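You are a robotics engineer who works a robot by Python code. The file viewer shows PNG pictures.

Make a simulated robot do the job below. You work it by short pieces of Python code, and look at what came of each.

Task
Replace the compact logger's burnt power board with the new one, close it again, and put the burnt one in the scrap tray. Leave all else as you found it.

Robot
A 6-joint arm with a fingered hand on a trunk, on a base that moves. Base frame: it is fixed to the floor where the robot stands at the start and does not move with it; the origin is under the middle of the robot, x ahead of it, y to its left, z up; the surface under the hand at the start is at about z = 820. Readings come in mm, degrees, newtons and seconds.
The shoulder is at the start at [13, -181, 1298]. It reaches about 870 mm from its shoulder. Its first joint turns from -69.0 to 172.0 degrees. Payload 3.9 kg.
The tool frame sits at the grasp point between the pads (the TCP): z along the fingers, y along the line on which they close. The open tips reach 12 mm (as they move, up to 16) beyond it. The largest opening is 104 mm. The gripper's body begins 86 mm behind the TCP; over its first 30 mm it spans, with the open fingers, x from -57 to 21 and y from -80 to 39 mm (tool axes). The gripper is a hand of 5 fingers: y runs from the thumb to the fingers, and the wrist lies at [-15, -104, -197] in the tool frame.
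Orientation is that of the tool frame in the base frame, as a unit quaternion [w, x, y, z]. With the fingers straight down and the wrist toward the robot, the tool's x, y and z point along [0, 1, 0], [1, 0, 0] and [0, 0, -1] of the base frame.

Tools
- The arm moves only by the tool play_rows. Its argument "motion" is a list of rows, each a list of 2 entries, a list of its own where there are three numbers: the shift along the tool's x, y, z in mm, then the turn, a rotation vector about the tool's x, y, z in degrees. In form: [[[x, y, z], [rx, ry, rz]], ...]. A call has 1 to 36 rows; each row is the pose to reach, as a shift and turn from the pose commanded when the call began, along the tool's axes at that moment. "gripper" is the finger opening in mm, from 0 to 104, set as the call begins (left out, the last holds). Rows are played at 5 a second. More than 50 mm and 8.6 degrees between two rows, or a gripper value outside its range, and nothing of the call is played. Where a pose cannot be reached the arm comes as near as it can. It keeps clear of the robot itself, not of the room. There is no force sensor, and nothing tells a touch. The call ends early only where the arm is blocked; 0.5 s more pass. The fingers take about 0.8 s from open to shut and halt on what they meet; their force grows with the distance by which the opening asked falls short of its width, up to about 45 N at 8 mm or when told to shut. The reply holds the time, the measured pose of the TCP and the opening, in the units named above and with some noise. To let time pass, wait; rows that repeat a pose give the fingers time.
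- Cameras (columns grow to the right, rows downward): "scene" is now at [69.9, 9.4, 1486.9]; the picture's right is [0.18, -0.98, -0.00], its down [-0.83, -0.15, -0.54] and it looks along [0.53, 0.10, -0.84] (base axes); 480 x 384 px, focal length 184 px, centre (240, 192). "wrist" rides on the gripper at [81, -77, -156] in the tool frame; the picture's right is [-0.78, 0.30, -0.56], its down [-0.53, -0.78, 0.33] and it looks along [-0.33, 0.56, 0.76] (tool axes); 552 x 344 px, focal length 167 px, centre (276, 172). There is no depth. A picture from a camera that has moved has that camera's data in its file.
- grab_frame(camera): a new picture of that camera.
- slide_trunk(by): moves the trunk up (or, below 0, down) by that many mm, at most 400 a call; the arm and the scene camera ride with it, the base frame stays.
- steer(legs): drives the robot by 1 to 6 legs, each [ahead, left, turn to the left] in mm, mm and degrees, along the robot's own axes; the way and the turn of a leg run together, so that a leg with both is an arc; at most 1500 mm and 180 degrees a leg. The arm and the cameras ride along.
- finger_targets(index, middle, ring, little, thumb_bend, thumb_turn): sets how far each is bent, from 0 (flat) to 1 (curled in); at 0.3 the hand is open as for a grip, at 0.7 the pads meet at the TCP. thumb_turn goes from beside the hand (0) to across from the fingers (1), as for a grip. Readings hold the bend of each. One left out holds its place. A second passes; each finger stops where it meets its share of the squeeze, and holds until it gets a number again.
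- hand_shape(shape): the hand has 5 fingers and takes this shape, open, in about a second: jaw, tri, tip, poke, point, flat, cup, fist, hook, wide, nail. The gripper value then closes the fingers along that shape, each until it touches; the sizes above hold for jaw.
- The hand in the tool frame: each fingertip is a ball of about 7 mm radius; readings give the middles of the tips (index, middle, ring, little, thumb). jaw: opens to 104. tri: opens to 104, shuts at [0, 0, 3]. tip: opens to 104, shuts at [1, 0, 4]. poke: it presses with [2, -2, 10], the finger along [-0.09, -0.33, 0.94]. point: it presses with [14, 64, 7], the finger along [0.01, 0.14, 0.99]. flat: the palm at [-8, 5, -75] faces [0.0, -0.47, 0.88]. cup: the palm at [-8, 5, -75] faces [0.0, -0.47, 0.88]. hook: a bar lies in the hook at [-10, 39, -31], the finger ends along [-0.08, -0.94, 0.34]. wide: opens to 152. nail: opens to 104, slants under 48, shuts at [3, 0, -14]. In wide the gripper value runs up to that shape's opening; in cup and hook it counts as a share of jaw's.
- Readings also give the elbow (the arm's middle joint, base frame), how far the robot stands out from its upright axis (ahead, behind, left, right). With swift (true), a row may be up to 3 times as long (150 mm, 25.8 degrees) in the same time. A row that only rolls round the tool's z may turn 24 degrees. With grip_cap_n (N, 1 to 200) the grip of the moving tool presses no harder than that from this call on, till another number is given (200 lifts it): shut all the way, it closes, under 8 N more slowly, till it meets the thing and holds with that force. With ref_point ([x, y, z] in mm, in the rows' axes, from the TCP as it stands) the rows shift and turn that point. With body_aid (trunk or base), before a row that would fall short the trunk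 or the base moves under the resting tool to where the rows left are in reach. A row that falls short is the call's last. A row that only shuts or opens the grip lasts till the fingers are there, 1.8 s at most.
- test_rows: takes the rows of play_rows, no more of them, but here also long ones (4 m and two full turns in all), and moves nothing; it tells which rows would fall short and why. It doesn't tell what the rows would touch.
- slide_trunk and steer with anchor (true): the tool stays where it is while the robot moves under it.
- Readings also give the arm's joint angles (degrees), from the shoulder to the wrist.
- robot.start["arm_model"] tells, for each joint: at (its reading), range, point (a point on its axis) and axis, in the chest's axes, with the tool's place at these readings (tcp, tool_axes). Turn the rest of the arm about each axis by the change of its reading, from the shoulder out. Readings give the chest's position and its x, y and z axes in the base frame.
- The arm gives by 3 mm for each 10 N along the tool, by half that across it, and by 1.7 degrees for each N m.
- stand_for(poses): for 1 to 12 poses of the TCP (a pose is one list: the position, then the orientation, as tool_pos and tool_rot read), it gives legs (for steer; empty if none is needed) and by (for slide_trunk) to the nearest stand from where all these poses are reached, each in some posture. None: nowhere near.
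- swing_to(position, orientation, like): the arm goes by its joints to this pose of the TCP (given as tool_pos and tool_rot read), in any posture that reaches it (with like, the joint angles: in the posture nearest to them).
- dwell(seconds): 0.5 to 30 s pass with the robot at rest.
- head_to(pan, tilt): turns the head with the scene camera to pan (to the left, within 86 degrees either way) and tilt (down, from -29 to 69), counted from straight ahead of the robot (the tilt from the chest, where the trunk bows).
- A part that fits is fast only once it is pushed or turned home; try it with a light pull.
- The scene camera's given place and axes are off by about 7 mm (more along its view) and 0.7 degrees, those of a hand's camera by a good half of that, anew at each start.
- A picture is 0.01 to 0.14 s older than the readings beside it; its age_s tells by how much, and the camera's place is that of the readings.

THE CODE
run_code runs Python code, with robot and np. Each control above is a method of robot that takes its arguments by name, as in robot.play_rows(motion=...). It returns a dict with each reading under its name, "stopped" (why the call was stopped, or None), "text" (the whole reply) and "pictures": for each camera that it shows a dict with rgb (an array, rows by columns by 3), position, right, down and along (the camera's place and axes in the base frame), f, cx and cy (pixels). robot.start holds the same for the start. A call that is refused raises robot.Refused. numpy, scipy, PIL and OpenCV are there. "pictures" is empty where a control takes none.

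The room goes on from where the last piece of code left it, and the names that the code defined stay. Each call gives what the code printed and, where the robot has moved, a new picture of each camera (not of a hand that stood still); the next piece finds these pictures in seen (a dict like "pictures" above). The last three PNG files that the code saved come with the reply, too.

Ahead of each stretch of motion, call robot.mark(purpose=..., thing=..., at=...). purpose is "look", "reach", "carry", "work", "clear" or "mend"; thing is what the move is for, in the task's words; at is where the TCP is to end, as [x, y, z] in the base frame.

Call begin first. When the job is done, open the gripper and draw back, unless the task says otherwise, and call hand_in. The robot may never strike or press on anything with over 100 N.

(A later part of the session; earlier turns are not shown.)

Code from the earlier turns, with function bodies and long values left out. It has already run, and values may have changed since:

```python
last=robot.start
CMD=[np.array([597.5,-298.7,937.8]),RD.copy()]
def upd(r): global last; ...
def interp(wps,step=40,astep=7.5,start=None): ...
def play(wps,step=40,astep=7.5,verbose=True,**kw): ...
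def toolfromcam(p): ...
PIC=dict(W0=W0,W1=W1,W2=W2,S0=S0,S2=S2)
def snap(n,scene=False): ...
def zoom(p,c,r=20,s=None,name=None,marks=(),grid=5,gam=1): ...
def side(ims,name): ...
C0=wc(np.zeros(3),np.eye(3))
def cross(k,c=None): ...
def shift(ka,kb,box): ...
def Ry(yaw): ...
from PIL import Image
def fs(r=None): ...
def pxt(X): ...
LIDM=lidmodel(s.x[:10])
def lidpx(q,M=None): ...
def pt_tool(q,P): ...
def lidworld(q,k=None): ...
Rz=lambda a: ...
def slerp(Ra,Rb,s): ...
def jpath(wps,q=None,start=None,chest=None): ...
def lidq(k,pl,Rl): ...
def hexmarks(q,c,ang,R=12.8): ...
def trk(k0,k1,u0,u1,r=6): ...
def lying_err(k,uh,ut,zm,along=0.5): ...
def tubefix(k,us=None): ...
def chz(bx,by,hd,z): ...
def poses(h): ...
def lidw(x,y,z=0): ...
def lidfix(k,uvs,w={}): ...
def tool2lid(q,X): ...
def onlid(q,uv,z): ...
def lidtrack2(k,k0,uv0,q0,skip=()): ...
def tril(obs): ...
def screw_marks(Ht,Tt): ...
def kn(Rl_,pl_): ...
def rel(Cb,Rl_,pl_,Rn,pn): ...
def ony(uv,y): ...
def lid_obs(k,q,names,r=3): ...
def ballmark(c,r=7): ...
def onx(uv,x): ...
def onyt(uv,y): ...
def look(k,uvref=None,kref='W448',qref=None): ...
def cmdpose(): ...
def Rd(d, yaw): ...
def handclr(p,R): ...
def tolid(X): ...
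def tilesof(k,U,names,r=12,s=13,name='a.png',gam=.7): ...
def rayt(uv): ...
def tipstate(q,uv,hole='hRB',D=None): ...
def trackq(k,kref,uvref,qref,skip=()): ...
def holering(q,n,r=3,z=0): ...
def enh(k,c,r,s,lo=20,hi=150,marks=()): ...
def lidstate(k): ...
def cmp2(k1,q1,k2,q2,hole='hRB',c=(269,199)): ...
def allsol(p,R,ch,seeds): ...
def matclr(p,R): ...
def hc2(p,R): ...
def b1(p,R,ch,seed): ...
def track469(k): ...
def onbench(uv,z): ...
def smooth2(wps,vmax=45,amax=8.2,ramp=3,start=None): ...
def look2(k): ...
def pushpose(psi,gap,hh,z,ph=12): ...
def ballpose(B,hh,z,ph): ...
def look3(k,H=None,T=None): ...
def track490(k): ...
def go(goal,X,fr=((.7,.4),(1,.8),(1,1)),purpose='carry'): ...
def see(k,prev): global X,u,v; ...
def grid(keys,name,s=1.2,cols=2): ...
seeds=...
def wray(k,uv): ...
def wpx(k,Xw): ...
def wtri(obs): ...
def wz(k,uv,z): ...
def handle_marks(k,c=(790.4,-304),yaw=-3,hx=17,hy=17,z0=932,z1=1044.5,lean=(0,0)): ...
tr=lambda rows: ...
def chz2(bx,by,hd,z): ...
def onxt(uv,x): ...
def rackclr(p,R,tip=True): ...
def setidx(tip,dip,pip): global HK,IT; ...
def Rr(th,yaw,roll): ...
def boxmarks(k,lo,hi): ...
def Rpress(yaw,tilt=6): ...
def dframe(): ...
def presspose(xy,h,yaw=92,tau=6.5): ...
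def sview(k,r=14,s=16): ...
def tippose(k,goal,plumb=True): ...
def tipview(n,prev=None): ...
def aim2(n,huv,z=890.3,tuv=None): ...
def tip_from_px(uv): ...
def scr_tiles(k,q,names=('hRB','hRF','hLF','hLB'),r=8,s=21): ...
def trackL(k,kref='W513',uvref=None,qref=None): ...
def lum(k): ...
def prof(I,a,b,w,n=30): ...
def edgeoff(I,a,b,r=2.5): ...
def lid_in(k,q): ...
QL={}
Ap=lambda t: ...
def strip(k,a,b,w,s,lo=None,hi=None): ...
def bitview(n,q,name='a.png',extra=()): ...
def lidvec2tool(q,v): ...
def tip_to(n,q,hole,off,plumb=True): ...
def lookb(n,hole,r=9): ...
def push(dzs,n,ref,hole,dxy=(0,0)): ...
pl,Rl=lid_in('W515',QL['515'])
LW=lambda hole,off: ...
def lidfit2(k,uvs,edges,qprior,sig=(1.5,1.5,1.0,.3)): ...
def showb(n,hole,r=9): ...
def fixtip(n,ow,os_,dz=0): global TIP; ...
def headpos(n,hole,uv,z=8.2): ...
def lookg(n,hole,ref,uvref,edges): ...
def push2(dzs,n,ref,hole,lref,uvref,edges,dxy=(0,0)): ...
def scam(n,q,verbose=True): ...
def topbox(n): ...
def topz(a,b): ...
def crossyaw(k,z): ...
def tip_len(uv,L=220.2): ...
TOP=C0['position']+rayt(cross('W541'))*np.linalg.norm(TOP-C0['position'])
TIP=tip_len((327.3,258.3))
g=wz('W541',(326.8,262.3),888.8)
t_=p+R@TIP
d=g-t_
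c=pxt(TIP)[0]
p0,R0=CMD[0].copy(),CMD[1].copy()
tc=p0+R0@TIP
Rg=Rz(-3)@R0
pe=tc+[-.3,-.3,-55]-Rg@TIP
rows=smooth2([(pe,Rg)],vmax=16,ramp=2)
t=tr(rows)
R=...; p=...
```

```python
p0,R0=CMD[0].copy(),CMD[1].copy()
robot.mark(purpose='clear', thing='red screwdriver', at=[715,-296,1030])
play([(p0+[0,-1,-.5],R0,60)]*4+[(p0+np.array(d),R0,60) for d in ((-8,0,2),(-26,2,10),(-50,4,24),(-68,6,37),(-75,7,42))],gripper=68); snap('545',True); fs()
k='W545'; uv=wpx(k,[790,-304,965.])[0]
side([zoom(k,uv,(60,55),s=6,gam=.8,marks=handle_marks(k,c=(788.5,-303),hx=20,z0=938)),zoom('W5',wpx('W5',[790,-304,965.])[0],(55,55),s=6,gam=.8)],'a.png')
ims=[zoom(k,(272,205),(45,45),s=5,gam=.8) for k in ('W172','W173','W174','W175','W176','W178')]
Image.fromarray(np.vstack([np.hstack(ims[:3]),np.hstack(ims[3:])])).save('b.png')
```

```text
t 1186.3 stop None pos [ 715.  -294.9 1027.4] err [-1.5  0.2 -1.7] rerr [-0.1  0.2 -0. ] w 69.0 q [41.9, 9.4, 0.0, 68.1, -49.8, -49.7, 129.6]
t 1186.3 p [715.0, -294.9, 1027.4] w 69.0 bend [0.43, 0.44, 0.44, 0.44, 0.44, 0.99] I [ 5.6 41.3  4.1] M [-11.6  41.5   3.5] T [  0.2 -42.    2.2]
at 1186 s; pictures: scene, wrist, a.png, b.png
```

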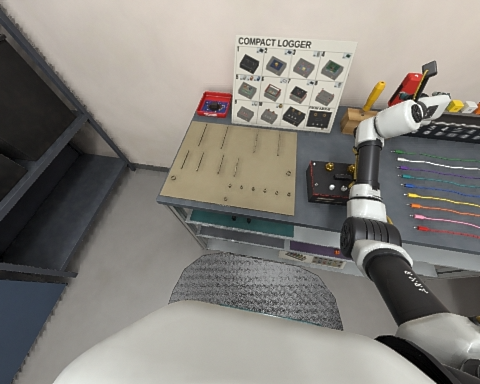

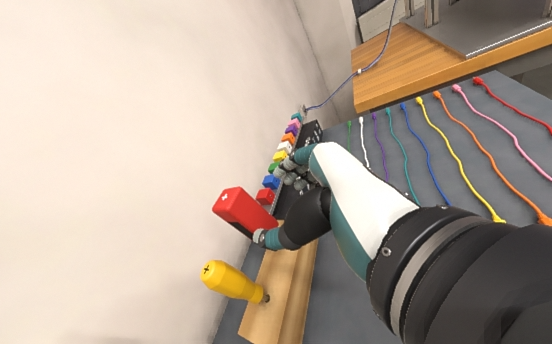

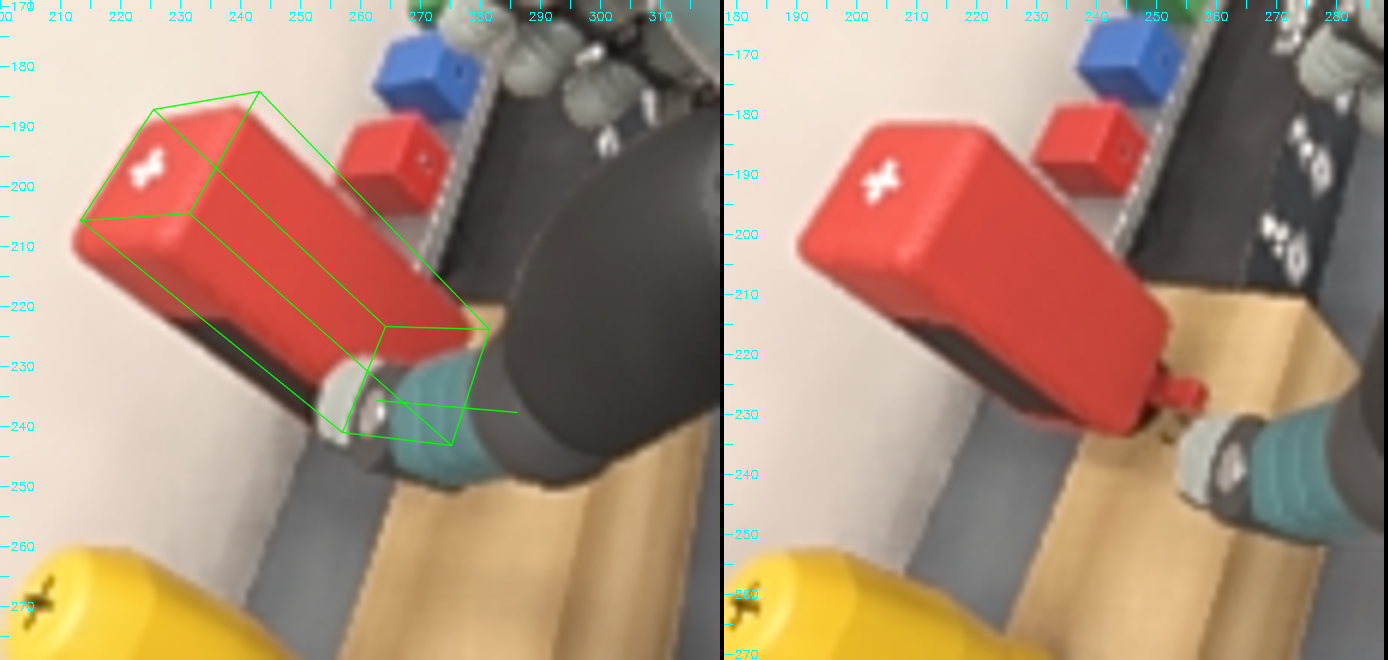

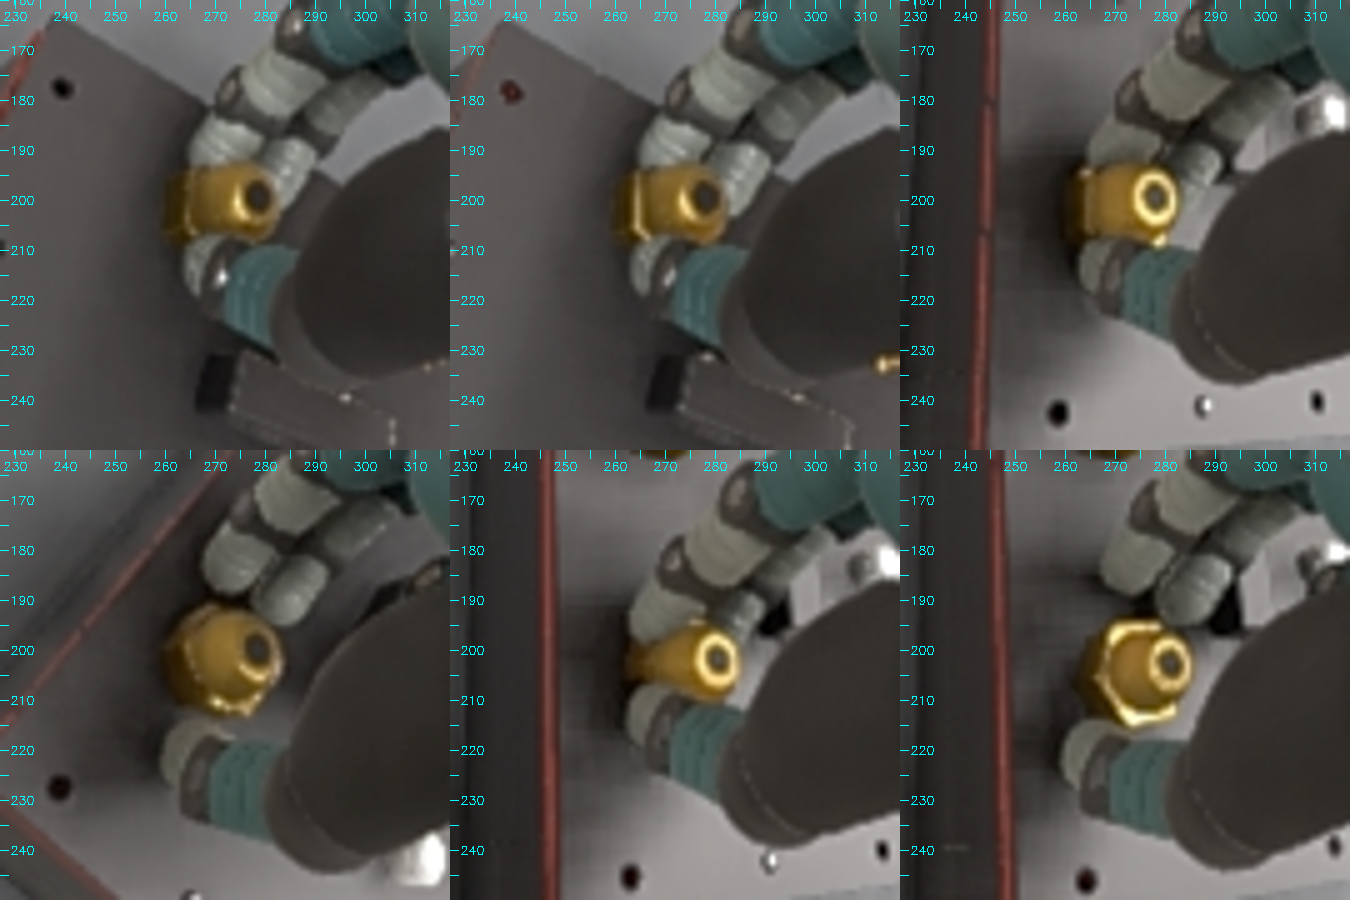

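```python
chn=(np.array(last['chest position']),np.array(last['chest axes']).T)
GL=np.array([510.2,-73.,894.])
for yaw in (65,45,25,5,-25,-55): print(yaw,allsol(GL,Ry(yaw),chn,seeds[:2]),handclr(GL+[0,0,0],Ry(yaw)))
print(Ry(65).round(2))
p0,R0=CMD[0].copy(),CMD[1].copy(); RGl=Ry(65)
wp=[(np.array([640,-230,1040.]),slerp(R0,RGl,.35)),(np.array([545,-115,1005.]),slerp(R0,RGl,.8)),(GL+[0,0,62],RGl)]
for (p,R),o in list(zip(interp(wp,25,6),jpath(wp)))[::2]: print(p.round(),o[1:])
rows=smooth2(wp); print(len(rows),tr(rows+[(GL,RGl),(GL,Ry(30))])[:200])
```

```text
65 [(26, [-4, 22, 118, 45, -35, 56], -21)] (-19.2, 'kR', (-15, -10, -100))
45 [(24, [-6, 1, 119, 6, -34, 73], -21)] (-19.5, 'kM', (-15, -10, -100))
25 [(7, [-6, -16, 112, -39, -28, 101], -20)] (-14.1, 'kM', (-15, -10, -100))
5 [(1, [-4, -22, 102, -83, -37, 142], -19), (11, [-5, -12, 124, 127, 48, -65], -19)] (-14.0, 'lid', (-40, 10, -80))
-25 [] (-14.0, 'lid', (-40, 10, -80))
-55 [] (-10.0, 'lid', (-27, 22, -35))
[[ 0.13  0.88  0.45]
 [ 0.28 -0.47  0.84]
 [ 0.95  0.02 -0.31]]
[ 701. -282. 1031.] ([38, 10, 75, -43, -49, 123], (33, 'logger', 3))
[ 671. -256. 1036.] ([31, 12, 90, -28, -50, 111], (47, 'logger', 4))
[ 640. -230. 1040.] ([25, 15, 102, -14, -52, 102], (68, 'logger', 4))
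[ 613. -197. 1030.] ([19, 17, 111, -4, -52, 96], (84, 'logger', 5))
[ 586. -164. 1020.] ([13, 19, 117, 5, -51, 91], (100, 'logger', 5))
[ 559. -131. 1010.] ([8, 22, 123, 15, -49, 86], (94, 'glands', 13))
[ 533. -101.  989.] ([3, 24, 125, 26, -45, 79], (74, 'glands', 13))
[510. -73. 956.] ([-2, 25, 125, 39, -41, 68], (41, 'logger', 13))
12 would fall short: row 14 (row 14: the arm would meet the robot's body; short by 1.0 mm and 16.0 degrees; the last pose is in reach with the trunk moved by 50.0 mm; with body_aid the robot looks for a
at 1186 s; pictures: scene, wrist
```

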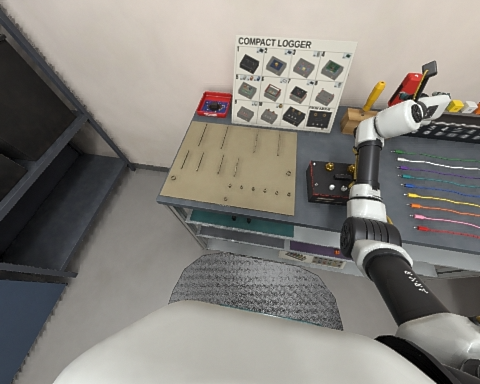

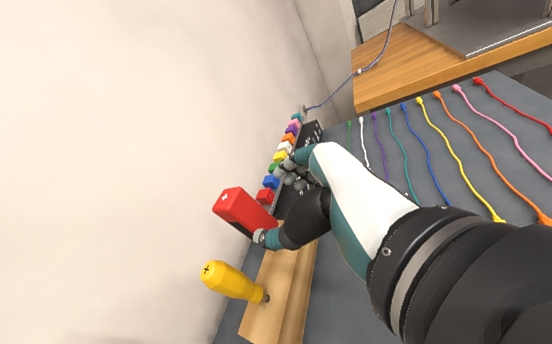

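```python
RDN=np.array([[0,1,0],[1,0,0],[0,0,-1.]]); Ry=lambda yaw: Rz(yaw)@RDN
for yaw in (65,45,25,5,-25,-55): print(yaw,allsol(GL,Ry(yaw),chn,seeds[:2]),hc2(GL,Ry(yaw)))
RGl=Ry(65)
wp=[(np.array([650,-240,1035.]),slerp(R0,RGl,.35)),(np.array([550,-120,1000.]),slerp(R0,RGl,.82)),(GL+[0,0,55],RGl)]
for (p,R),o in list(zip(interp(wp,25,6),jpath(wp)))[::2]: print(p.round(),o[1:])
rows=smooth2(wp); print(len(rows),tr(rows+[(GL,RGl),(GL,Ry(30))])[:200])
```

```text
65 [(7, [33, 13, 103, 49, -108, -43], 61)] (1.9, 'gL', (4, -22, -19))
45 [(12, [28, 10, 110, 36, -103, -28], 61)] (2.4, 'gL', (4, -22, -19))
25 [(14, [25, 3, 114, 18, -101, -16], 61)] (3.0, 'gL', (4, -22, -19))
5 [(17, [24, -6, 114, -2, -98, -6], 61)] (3.8, 'gL', (4, -22, -19))
-25 [(7, [25, -16, 108, -31, -93, 15], 61)] (4.9, 'gL', (4, -22, -19))
-55 [(2, [28, -21, 97, -51, -96, 43], 61)] (5.7, 'gL', (4, -22, -19))
[ 710. -290. 1030.] ([39, 11, 71, -46, -46, 124], (29, 'logger', 3))
[ 697. -279. 1031.] ([35, 13, 80, -36, -42, 109], (35, 'logger', 4))
[ 683. -268. 1032.] ([31, 16, 87, -23, -39, 93], (42, 'logger', 4))
[ 670. -257. 1033.] ([28, 20, 93, -8, -38, 77], (58, 'logger', 4))
[ 657. -246. 1034.] ([26, 25, 98, 8, -39, 61], (77, 'logger', 4))
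[ 642. -231. 1032.] ([24, 30, 102, 23, -41, 47], (97, 'logger', 4))
[ 627. -212. 1027.] ([23, 34, 106, 36, -44, 34], (116, 'logger', 4))
[ 612. -194. 1022.] ([23, 37, 107, 48, -49, 21], (132, 'logger', 4))
[ 596. -175. 1016.] ([25, 39, 108, 57, -56, 10], (144, 'logger', 4))
[ 581. -157. 1011.] ([28, 38, 108, 63, -65, 0], (145, 'bench', 1))
[ 565. -138. 1005.] ([31, 36, 108, 65, -76, -8], (136, 'bench', 0))
[ 550. -120. 1000.] ([35, 31, 108, 65, -88, -16], (121, 'bench', 0))
[ 534. -101.  980.] ([36, 25, 107, 62, -98, -24], (105, 'bench', 0))
[518. -82. 959.] ([38, 18, 107, 57, -109, -32], (90, 'bench', 0))
23 every row is in reach
fingertips at the last pose, as now bent (base frame): [[543.0, -47.0, 890.0], [551.0, -62.0, 890.0], [560.0, -77.0, 893.0], [569.0, -89.0, 906.0], [474.0, -94.0, 891.0]]
at 1186 s; pictures: scene, wrist
```

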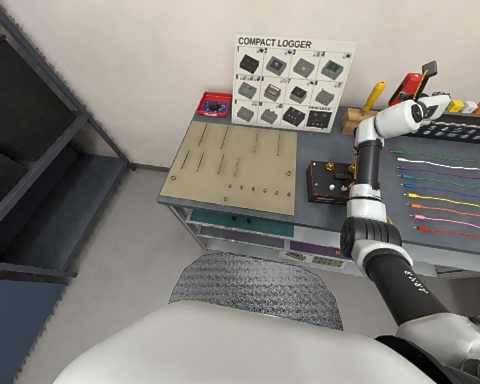

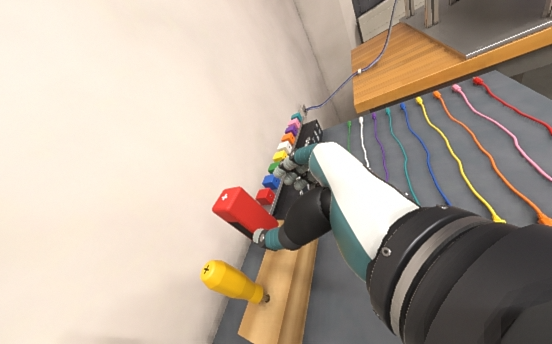

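```python
robot.mark(purpose='mend', thing='left cable gland', at=[510,-73,894])
upd(robot.hand_shape(shape='tri'))
wp=[(np.array([650,-240,1035.]),slerp(R0,RGl,.35)),(np.array([550,-120,995.]),slerp(R0,RGl,.82)),(GL+[0,0,34],RGl)]
rows=smooth2(wp); t=tr(rows); print(t[:24])
if t.startswith('every'):
    play(rows,astep=8.55,gripper=34,grip_cap_n=200); snap('546',True); fs(); print(last['fingertips'])
    q=lidq('W546',pl,Rl); U=lidpx(q)
    zoom('W546',(268,205),(75,70),s=7,gam=.7,marks=[U[n] for n in ('cRB','cLB','cLF','cRF','gL','gR','kL','kM','kR','pinLt','pinRt','tRB','tLF','tLB')],name='a.png'); print({n:U[n].round(1) for n in U})
```

```text
every row is in reach
fi
t 1193.1 stop None pos [511.7 -73.  928.1] err [1.5 0.  0.1] rerr [0.2 0.1 0. ] w 33.6 q [36.0, 13.5, 0.0, 105.6, 51.1, -112.5, -39.0]
t 1193.1 p [511.7, -73.0, 928.1] w 33.6 bend [0.57, 0.57, 0.95, 0.96, 0.57, 1.0] I [ 8.9 23.9  3.5] M [-7.9 23.8  3.5] T [ -0.1 -25.4   3.3]
[[8.9, 23.9, 3.5], [-7.9, 23.8, 3.5], [-25.2, -7.2, -56.4], [-37.0, -8.5, -61.8], [-0.1, -25.4, 3.3]]
a.png origin 193 135 scale 7
{'hLB': array([260.4, 177.7]), 'hLF': array([204.6, 172.4]), 'hRF': array([198.8, 333.9]), 'hRB': array([270.6, 304.9]), 'pinL': array([235.2, 175.3]), 'pinR': array([239.2, 317.6]), 'cLB': array([269. , 173.5]), 'cRF': array([155.4, 364.5]), 'cLF': array([175.5, 162.7]), 'cRB': array([282.5, 308.6]), 'kL': array([196.5, 207.7]), 'kM': array([194.8, 242.3]), 'kR': array([192.8, 282. ]), 'gL': array([263.7, 204.2]), 'gR': array([268.9, 267.2]), 'pinLt': array([235.6, 175. ]), 'pinRt': array([239.7, 318. ]), 'sLB': array([262.7, 176.2]), 'sRF': array([200.4, 337.1]), 'bLF': array([171.5, 178.6]), 'bRF': array([155.2, 334. ]), 'bLB': array([252. , 184.1]), 'tRB': array([272.1, 305.6]), 'tLF': array([205.2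, 171.6]), 'tLB': array([261.4, 177.1])}
at 1193 s; pictures: scene, wrist, a.png
```

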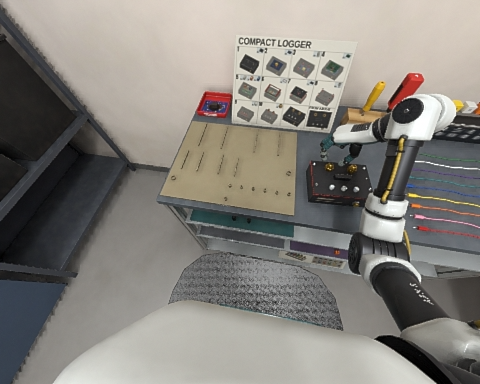

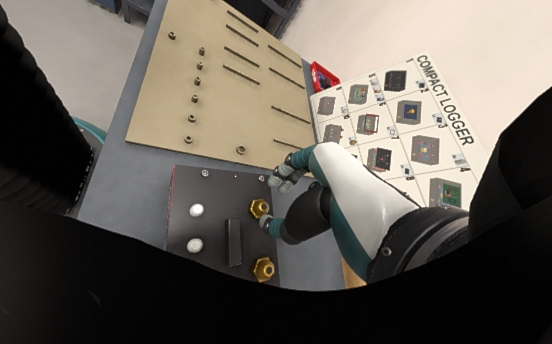

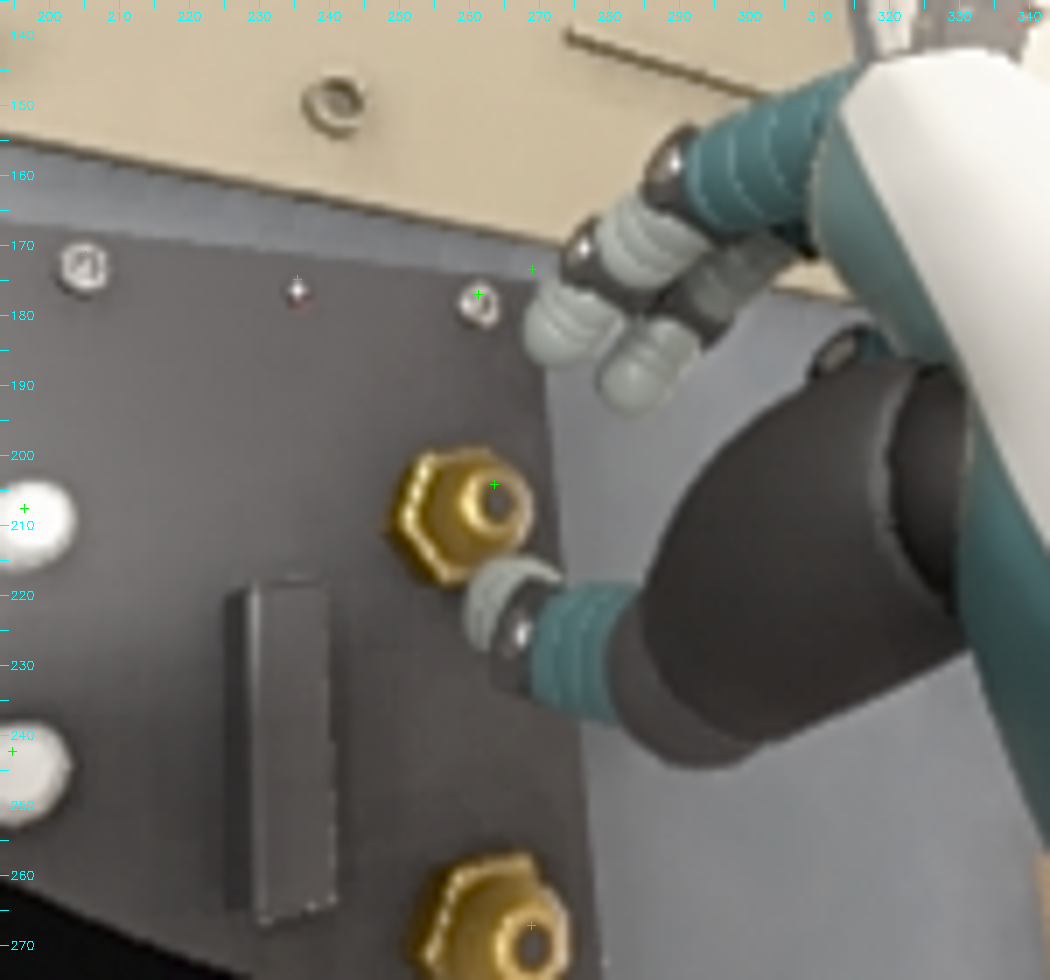

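```python
G546={'tLF':(205,173.4),'pinLt':(235.5,176.3),'tLB':(261.3,178.6),'gL':(263.8,206),'gR':(269,269.7),'kL':(196.5,209.7),'kM':(195,244.7)}
q=lidfit2('W546',G546,[],lidq('W546',pl,Rl),sig=(3,3,1.2,.3)); QL['546']=q; plg,Rlg=lidworld(q,'W546')
print('gland in tool',pt_tool(q,np.array(LIDM['gL'])*[1,1,0]+[0,0,8]).round(2))
def hexv(n,uvs,c,z=11.5):
    q=QL[n]; o=tool2lid(q,C0['position']); out=[]
    for uv in uvs:
        d=tool2lid(q,C0['position']+rayt(uv))-o; P=o+d*(z-o[2])/d[2]-np.array([*c,0]); out.append((round(float((np.degrees(np.arctan2(P[1],P[0]))+30)%60-30),1),round(float(np.hypot(*P[:2])),1)))
    return out
print(hexv('546',[(251.3,209),(254,200),(257,218)],(36.1,36.2)),hexv('546',[(253.8,268),(259.5,258.6),(268.5,257.6)],(36.1,-36.2)))
ims=[zoom('W546',c,(14,14),s=17,gam=.8,grid=1,marks=m) for c,m in (((259,208),()),((259,208),hexmarks(q,(36.1,36.2),0)),((263,269),()),((263,269),hexmarks(q,(36.1,-36.2),0)))]
Image.fromarray(np.vstack([np.hstack(ims[:2]),np.hstack(ims[2:])])).save('a.png')
```

```text
W546 res [ 0.5 -0.2  0.3  0.9  0.6 -0.3 -0.   0.   0.3 -0.9 -0.3  0.4 -1.   0.1  0.  -0.5 -0.1  0.2  0.1  0.1]
  lid world [ 477.7 -113.1  879.9] [-0.   0.1  3.2] corner z {'cLF': 880.0, 'cRF': 880.1, 'cLB': 879.8, 'cRB': 879.9}
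gland in tool [-0.09 -1.41 40.27]
[(7.6, 12.2), (5.8, 12.6), (10.6, 14.2)] [(-12.3, 13.7), (-5.9, 12.5), (-6.2, 12.9)]
at 1193 s; pictures: a.png
```

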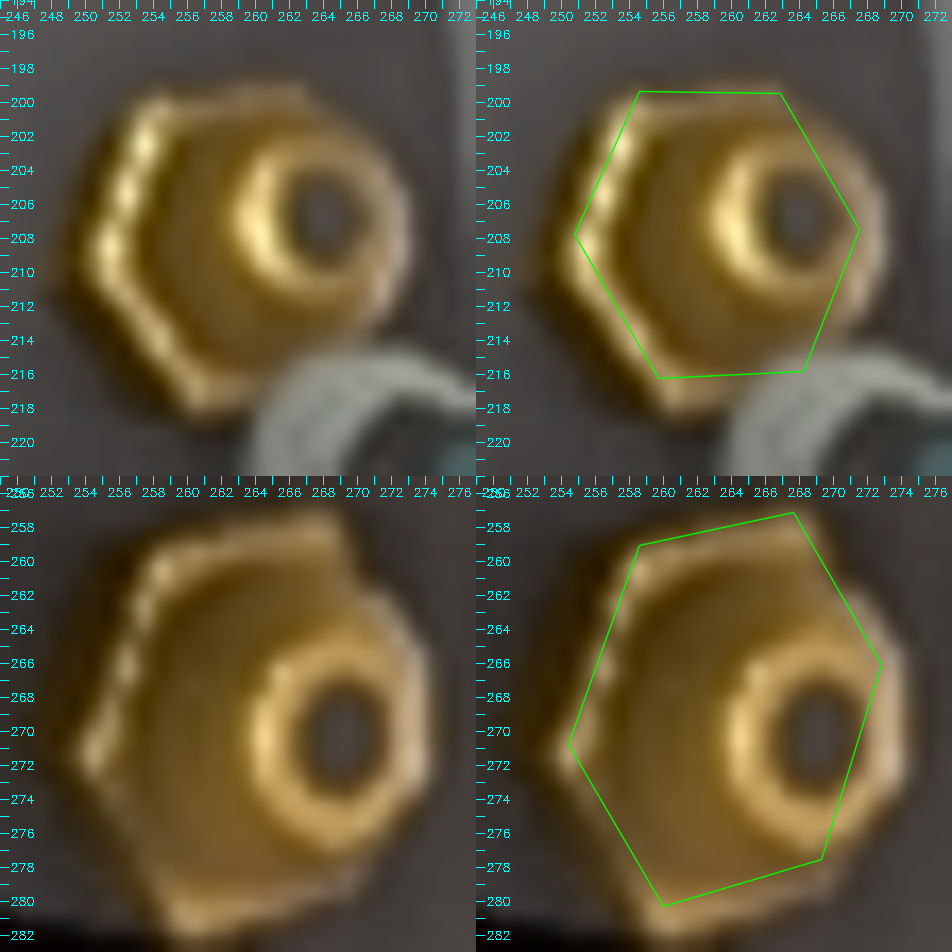

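```python
p0,Rc=CMD[0].copy(),CMD[1].copy(); pgl=p0+Rc@np.array([0,-1.3,35.])
play(smooth2([(pgl,Rc)],vmax=14,ramp=2)); snap('547')
play([(pgl,Rc,60)]*3,gripper=0,grip_cap_n=35); snap('548'); fs(); print(last['fingertips'])
rows=[(pgl,Rz(-a)@Rc,60) for a in (2,5,9,13,16,17)]; print(tr(rows)[:24])
play(rows); snap('549',True); fs(); print(last['fingertips'])
ims=[zoom(k,(262,200),(55,55),s=4,gam=.7) for k in ('W547','W548','W549')]
Image.fromarray(np.hstack(ims)).save('a.png'); print(shift('S546','S549',(312,192,345,204)),shift('S546','S549',(305,165,320,195)))
```

```text
t 1194.5 stop None pos [510.2 -73.7 895.2] err [0.5 0.5 2.2] rerr [ 0.2 -0.  -0.1] w 34.4 q [32.8, 13.1, 0.0, 103.7, 49.2, -108.7, -42.7]
t 1196.1 stop None pos [512.8 -75.  895.4] err [ 3.1 -0.8  2.4] rerr [ 0.3 -0.3 -0.2] w 7.7 q [33.0, 13.1, 0.0, 103.6, 49.3, -108.6, -42.6]
t 1196.1 p [512.8, -75.0, 895.4] w 7.7 bend [0.64, 0.67, 0.95, 0.96, 0.64, 1.0] I [10.2 12.3  5.5] M [-9.1 10.3  5. ] T [  0.5 -18.7   3.8]
[[10.2, 12.3, 5.5], [-9.1, 10.3, 5.0], [-25.0, -7.4, -54.3], [-36.3, -7.2, -61.6], [0.5, -18.7, 3.8]]
every row is in reach
fi
t 1198.2 stop None pos [510.  -79.2 901.7] err [ 0.3 -5.   8.7] rerr [-0.7 -0.3 -0.1] w 0.0 q [29.5, 10.8, 0.0, 109.9, 37.9, -105.0, -30.1]
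t 1198.2 p [510.0, -79.2, 901.7] w 0.0 bend [0.61, 0.78, 1.0, 1.0, 0.69, 1.0] I [12.6 12.5  6.2] M [-10.8 -13.6  -7.5] T [-4.7 -2.  -0.4]
[[12.6, 12.5, 6.2], [-10.8, -13.6, -7.5], [-26.0, -4.4, -64.8], [-37.2, -4.6, -70.4], [-4.7, -2.0, -0.4]]
[0.11 0.01] [-0.62 -0.18]
at 1198 s; pictures: scene, wrist, a.png
```

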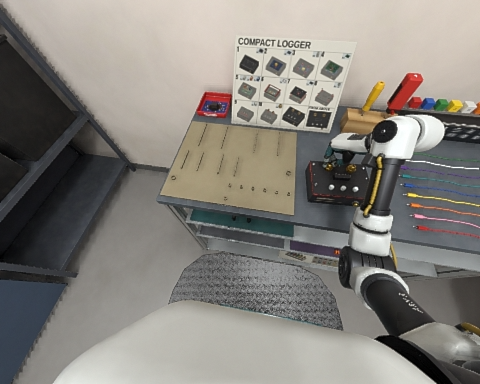

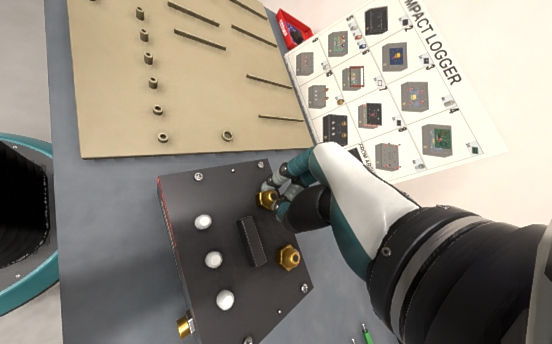

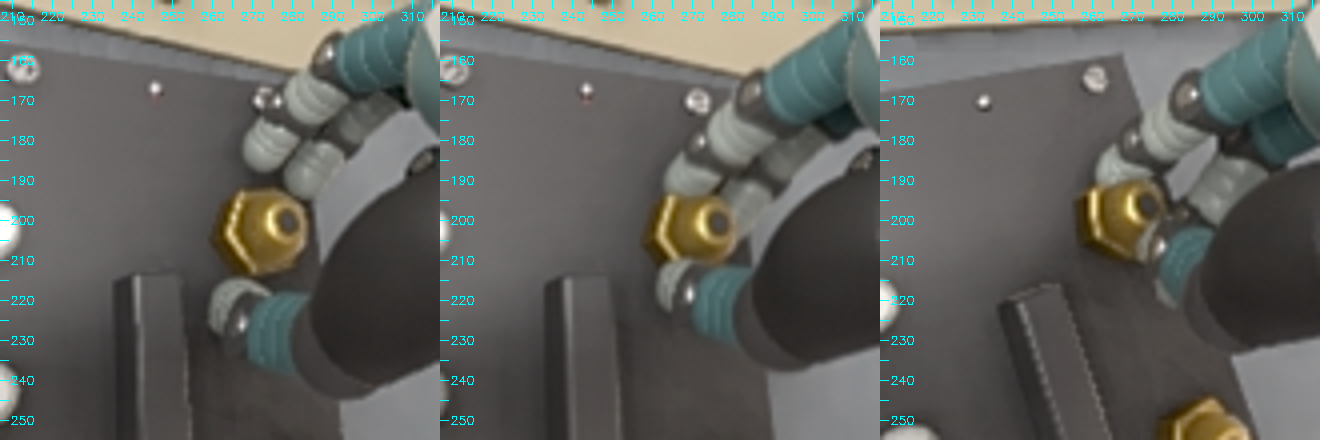

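```python
p0,Rc=CMD[0].copy(),CMD[1].copy()
play([(p0+np.array(d),Rc,60) for d in ((0,-3,9),(0,-3,13),(0,-2,18),(0,0,24),(0,0,28))],gripper=34,grip_cap_n=200); snap('550',True); fs()
q=lidq('W550',plg,Rlg); U=lidpx(q)
zoom('W550',(250,235),(85,75),s=6,gam=.7,marks=[U[n] for n in ('cRB','cLB','cLF','cRF','gL','gR','kL','kM','kR','pinLt','pinRt','tRB','tLF','tLB')],name='a.png'); print({n:U[n].round(1) for n in U})
```

```text
t 1199.7 stop None pos [509.1 -73.9 920.6] err [-0.6  0.3 -0.4] rerr [ 0.  -0.   0.1] w 33.8 q [31.4, 11.2, 0.0, 111.5, 39.9, -107.8, -27.4]
t 1199.7 p [509.1, -73.9, 920.6] w 33.8 bend [0.57, 0.57, 0.95, 0.96, 0.57, 1.0] I [ 9.5 24.5  3.9] M [-8.7 24.2  4. ] T [  0.2 -24.5   3.1]
a.png origin 165 160 scale 6
{'hLB': array([256. , 174.8]), 'hLF': array([198.6, 187.7]), 'hRF': array([241.9, 337.8]), 'hRB': array([295.9, 289.1]), 'pinL': array([230.6, 180.5]), 'pinR': array([272.4, 310.3]), 'cLB': array([263.2, 167.5]), 'cRF': array([212.6, 377.5]), 'cLF': array([164. , 187.2]), 'cRB': array([306.4, 288.1]), 'kL': array([202.8, 227.9]), 'kM': array([212.5, 262. ]), 'kR': array([222.7, 298.4]), 'gL': array([268.1, 203.4]), 'gR': array([288.2, 260.8]), 'pinLt': array([231. , 180.2]), 'pinRt': array([273.1, 310.7]), 'sLB': array([258.3, 173.2]), 'sRF': array([244.9, 340.9]), 'bLF': array([162. , 199.3]), 'bRF': array([198.7, 345.5]), 'bLB': array([246.4, 179.4]), 'tRB': array([297.5, 289.6]), 'tLF': array([199.1, 187. ]), 'tLB': array([257. , 174.1])}
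at 1200 s; pictures: scene, wrist, a.png
```

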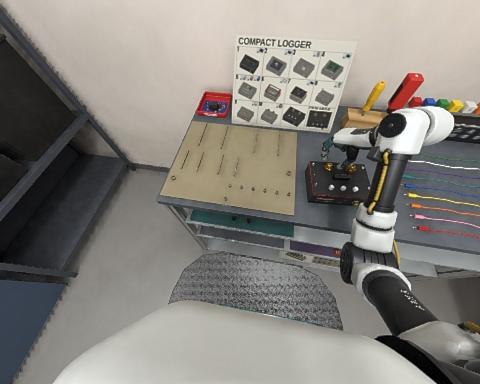

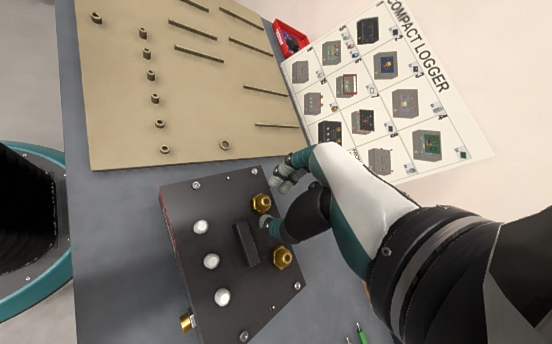

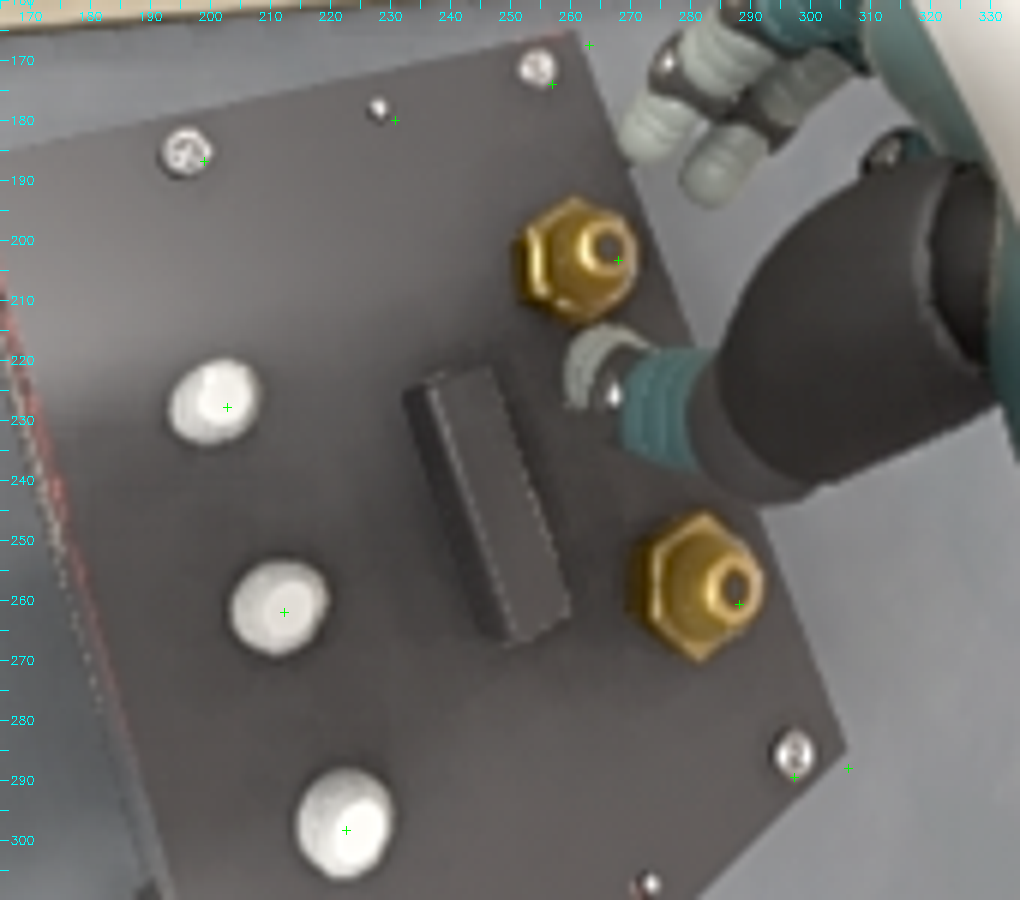

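```python
G550={'tLF':(196.1,185.2),'pinLt':(228,177.8),'tLB':(254.6,171),'gL':(266.2,201.2),'gR':(287.3,258),'kL':(200.7,227),'kM':(211.6,261.2),'kR':(222.6,297.2),'tRB':(297.5,285.6),'pinRt':(273.4,307.2),'cLB':(261,164.8),'cRB':(306.2,284.6)}
q=lidfit2('W550',G550,[],lidq('W550',plg,Rlg),sig=(5,5,1.2,.7)); QL['550']=q; plg,Rlg=lidworld(q,'W550')
print('gland in tool',pt_tool(q,np.array(LIDM['gL'])*[1,1,0]+[0,0,8]).round(2))
ims=[zoom('W550',c,(15,15),s=16,gam=.8,grid=1,marks=m) for c,m in (((261,203),()),((261,203),hexmarks(q,(36.1,36.2),0)),((282,258),()),((282,258),hexmarks(q,(36.1,-36.2),0)))]
Image.fromarray(np.vstack([np.hstack(ims[:2]),np.hstack(ims[2:])])).save('a.png')
LIDM['tRF']=(LIDM['hRF'][0],-81.,3.2)
ims=[zoom('W550',lidpx(q)[n],(9,9),s=17,gam=.8,grid=1,marks=[holering(q,h,4,3.2),holering(q,h,4,0)]) for n,h in (('tLF','hLF'),('tLB','hLB'),('tRB','hRB'),('tRF','hRF'))]
Image.fromarray(np.hstack(ims)).save('b.png')
```

```text
W550 res [-0.7  1.2  1.2  0.8  0.5  1.3  1.  -1.2  1.3 -0.7 -0.1 -0.1 -1.  -0.5 -0.3 -0.6 -0.7  1.  -0.2  1.  -0.4 -0.5 -0.2 -1.5 -0.2  0.4  0.9  0.5 -0.2  2.2]
  lid world [ 476.3 -110.3  881.5] [0.3 0.3 4.8] corner z {'cLF': 882.4, 'cRF': 881.3, 'cLB': 881.8, 'cRB': 880.7}
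gland in tool [ 2.82  2.85 31.78]
at 1200 s; pictures: a.png, b.png
```

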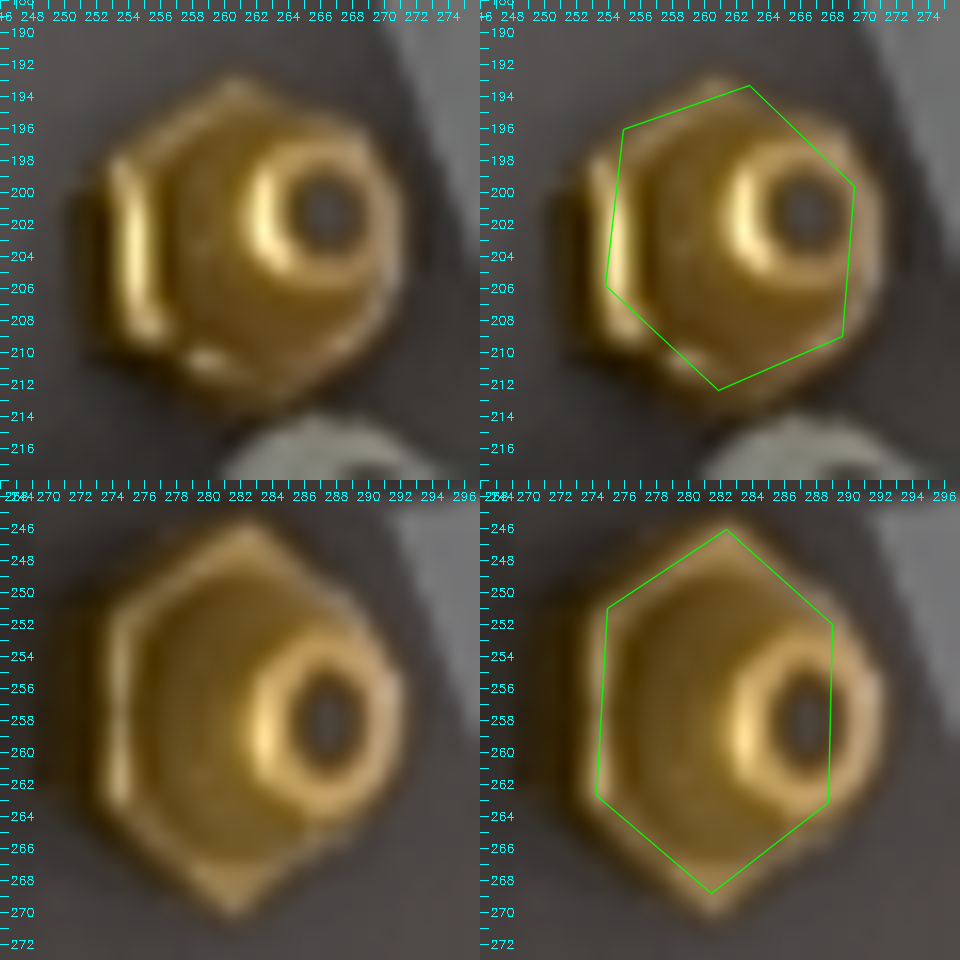

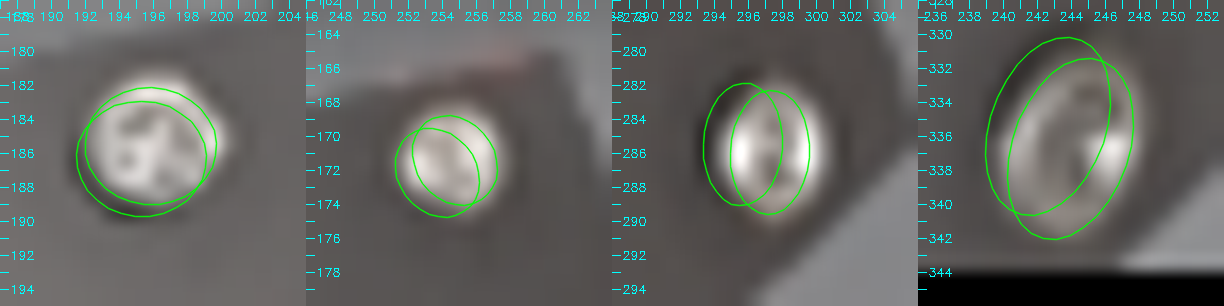

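```python
def trackG(n,ref,uvref,sig=(4,4,1.2,.6)):
    k='W'+n; qref=QL[ref]; plw,Rlw=lid_in('W'+ref,qref); q0=lidq(k,plw,Rlw); U=lidpx(q0); U0=lidpx(qref); o={}
    for m in uvref:
        if m=='gL' or m[0]=='c': continue
        try: c,uu=trk('W'+ref,k,uvref[m],U[m]+np.array(uvref[m])-U0[m],r=9 if m[0]=='k' else 5)
        except Exception as e: continue
        if c>0.7 and np.linalg.norm(uu-U[m])<6: o[m]=uu-(np.array(uvref[m])-U0[m])
    print(list(o)); QL[n]=lidfit2(k,o,[],q0,sig=sig); lidworld(QL[n],k); return QL[n]
ims=[];ims2=[]
for n,ref,uv in (('547','546',G546),('548','546',G546),('549','550',G550)):
    q=trackG(n,ref,uv); print('  gland in tool',pt_tool(q,np.array(LIDM['gL'])*[1,1,0]+[0,0,8]).round(2)); c=pxt(pt_tool(q,(36.1,36.2,11)))[0]
    ims.append(zoom('W'+n,c,(17,17),s=13,gam=.8,grid=1)); ims2.append(zoom('W'+n,c,(17,17),s=13,gam=.8,grid=1,marks=hexmarks(q,(36.1,36.2),0)))
Image.fromarray(np.vstack([np.hstack(ims),np.hstack(ims2)])).save('a.png')
```

```text
['tLF', 'pinLt', 'gR', 'kL', 'kM']
W547 res [ 0.6 -0.2  1.2  0.1  0.4 -1.  -0.6  1.  -1.   0.  -0.2 -0.  -0.6  0.4  0.8 -0.2]
  lid world [ 476.7 -113.3  878.8] [-0.3  0.5  3.1] corner z {'cLF': 879.0, 'cRF': 879.9, 'cLB': 877.7, 'cRB': 878.7}
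  gland in tool [-0.13  0.25  7.49]
['tLF', 'pinLt', 'tLB', 'gR', 'kL', 'kM']
W548 res [ 0.9  0.   0.2 -0.2  0.1  0.1  0.1 -1.   0.1  0.4 -1.2  0.6 -0.3  0.1  0.4 -0.1  0.4 -0.1]
  lid world [ 476.1 -112.8  880.8] [-0.2  0.2  3.2] corner z {'cLF': 880.6, 'cRF': 881.3, 'cLB': 880.2, 'cRB': 880.9}
  gland in tool [ 2.02 -0.89  8.67]
['tLF', 'pinLt', 'tLB', 'gR', 'kL', 'kM', 'kR', 'tRB']
W549 res [ 0.4 -0.3 -0.5 -0.  -1.8 -1.4  0.2  0.9  0.2  0.9  1.7 -0.3 -1.  -0.6  0.3  0.6  0.  -0.5 -0.7  0.5 -0.3 -1.1]
  lid world [ 476.6 -113.3  880.3] [0.7 0.4 4.1] corner z {'cLF': 881.8, 'cRF': 879.6, 'cLB': 881.0, 'cRB': 878.8}
  gland in tool [ 5.65  4.16 12.16]
at 1200 s; pictures: a.png
```

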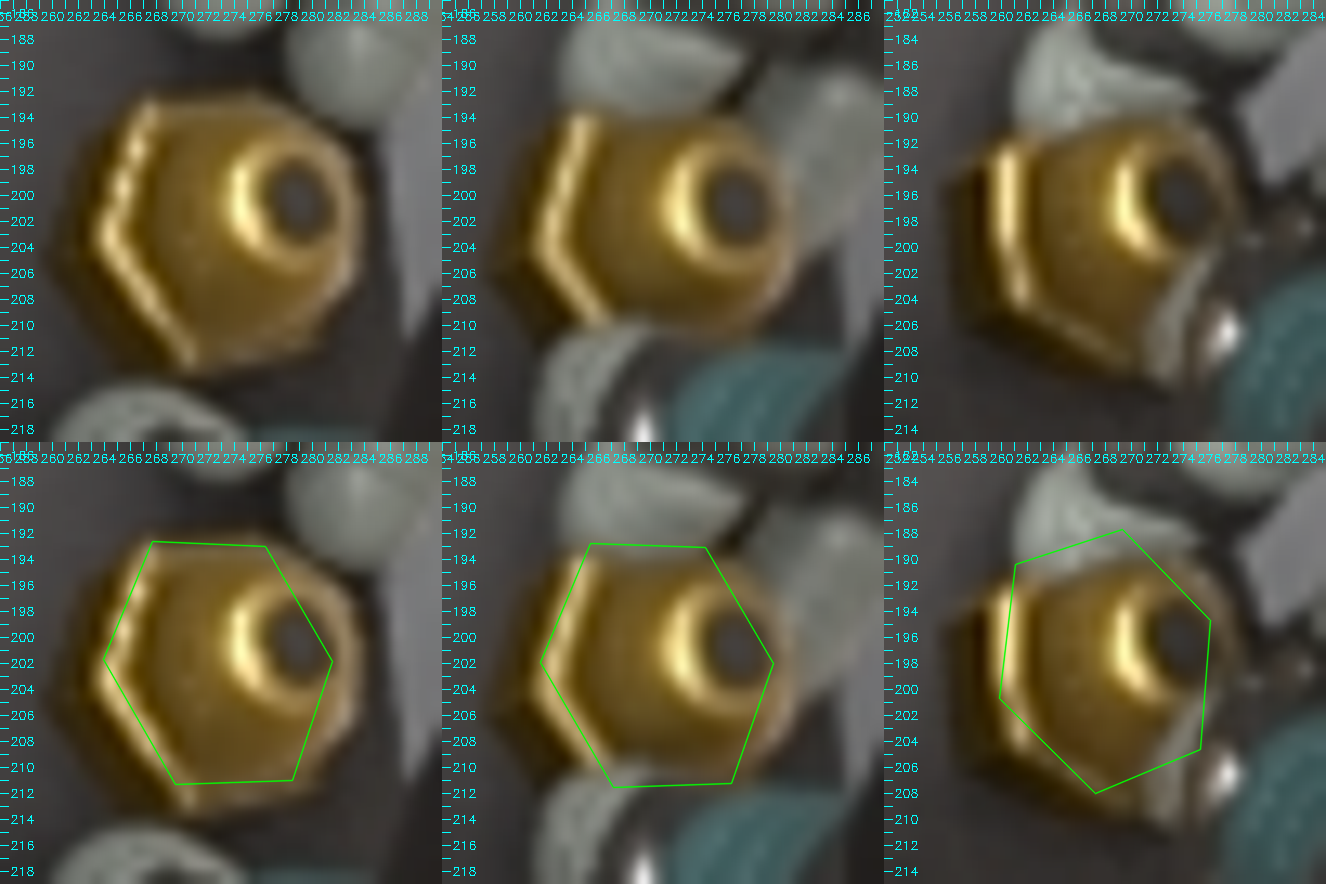

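```python
robot.mark(purpose='mend', thing='left cable gland', at=[508,-71,891])
upd(robot.hand_shape(shape='tip')); 
p0,Rc=CMD[0].copy(),CMD[1].copy(); Rt=Rz(-1)@Rc
pgl=p0+Rc@np.array([2.8-.8,2.85+.6,31.8+8-10.8]); print(pgl)
rows=[(p0+(pgl-p0)*np.array([s,s,sz]),Rt,60) for s,sz in ((.4,0),(.8,.08),(1,.25),(1,.55),(1,.85),(1,1))]
play(rows,gripper=34,grip_cap_n=200); snap('551'); fs(); q=trackG('551','550',G550); print('  gland in tool',pt_tool(q,np.array(LIDM['gL'])*[1,1,0]+[0,0,8]).round(2))
ft=np.array(last['fingertips']); print([tool2lid(q,ft[i]).round(1) for i in (0,1,4)])
zoom('W551',(272,200),(40,40),s=10,gam=.7,name='a.png',marks=hexmarks(q,(36.1,36.2),0))
```

```text
[510.47 -70.28 892.  ]
t 1202.4 stop None pos [510.  -69.4 893.9] err [-0.5  0.9  1.9] rerr [ 0.1 -0.  -0.1] w 31.6 q [28.8, 9.4, 0.0, 109.8, 36.7, -104.4, -29.5]
t 1202.4 p [510.0, -69.4, 893.9] w 31.6 bend [0.63, 0.94, 0.96, 0.97, 0.58, 1.0] I [ 0.8 16.6  3.8] M [ -9.7  -3.8 -48.6] T [  0.6 -20.2   1.5]
['tLF', 'pinLt', 'tLB', 'gR', 'kL', 'kM', 'kR', 'tRB', 'pinRt']
W551 res [ 0.2 -0.7 -0.2 -0.  -0.7 -0.1  0.7  0.7 -0.4  0.7  0.5  0.8 -0.4 -1.8 -0.3  0.1  0.5  0.4  0.  -0.2 -0.1  0.7  0.3  0. ]
  lid world [ 476.6 -111.2  881.3] [0.5 0.7 4.8] corner z {'cLF': 882.9, 'cRF': 881.2, 'cLB': 881.4, 'cRB': 879.7}
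  gland in tool [ 1.52 -1.38  5.26]
[array([49.9, 47.8,  9.5]), array([41.2, 26.8, 62. ]), array([22.7, 23. , 11.7])]
a.png origin 232 160 scale 10
at 1203 s; pictures: scene, wrist, a.png
```

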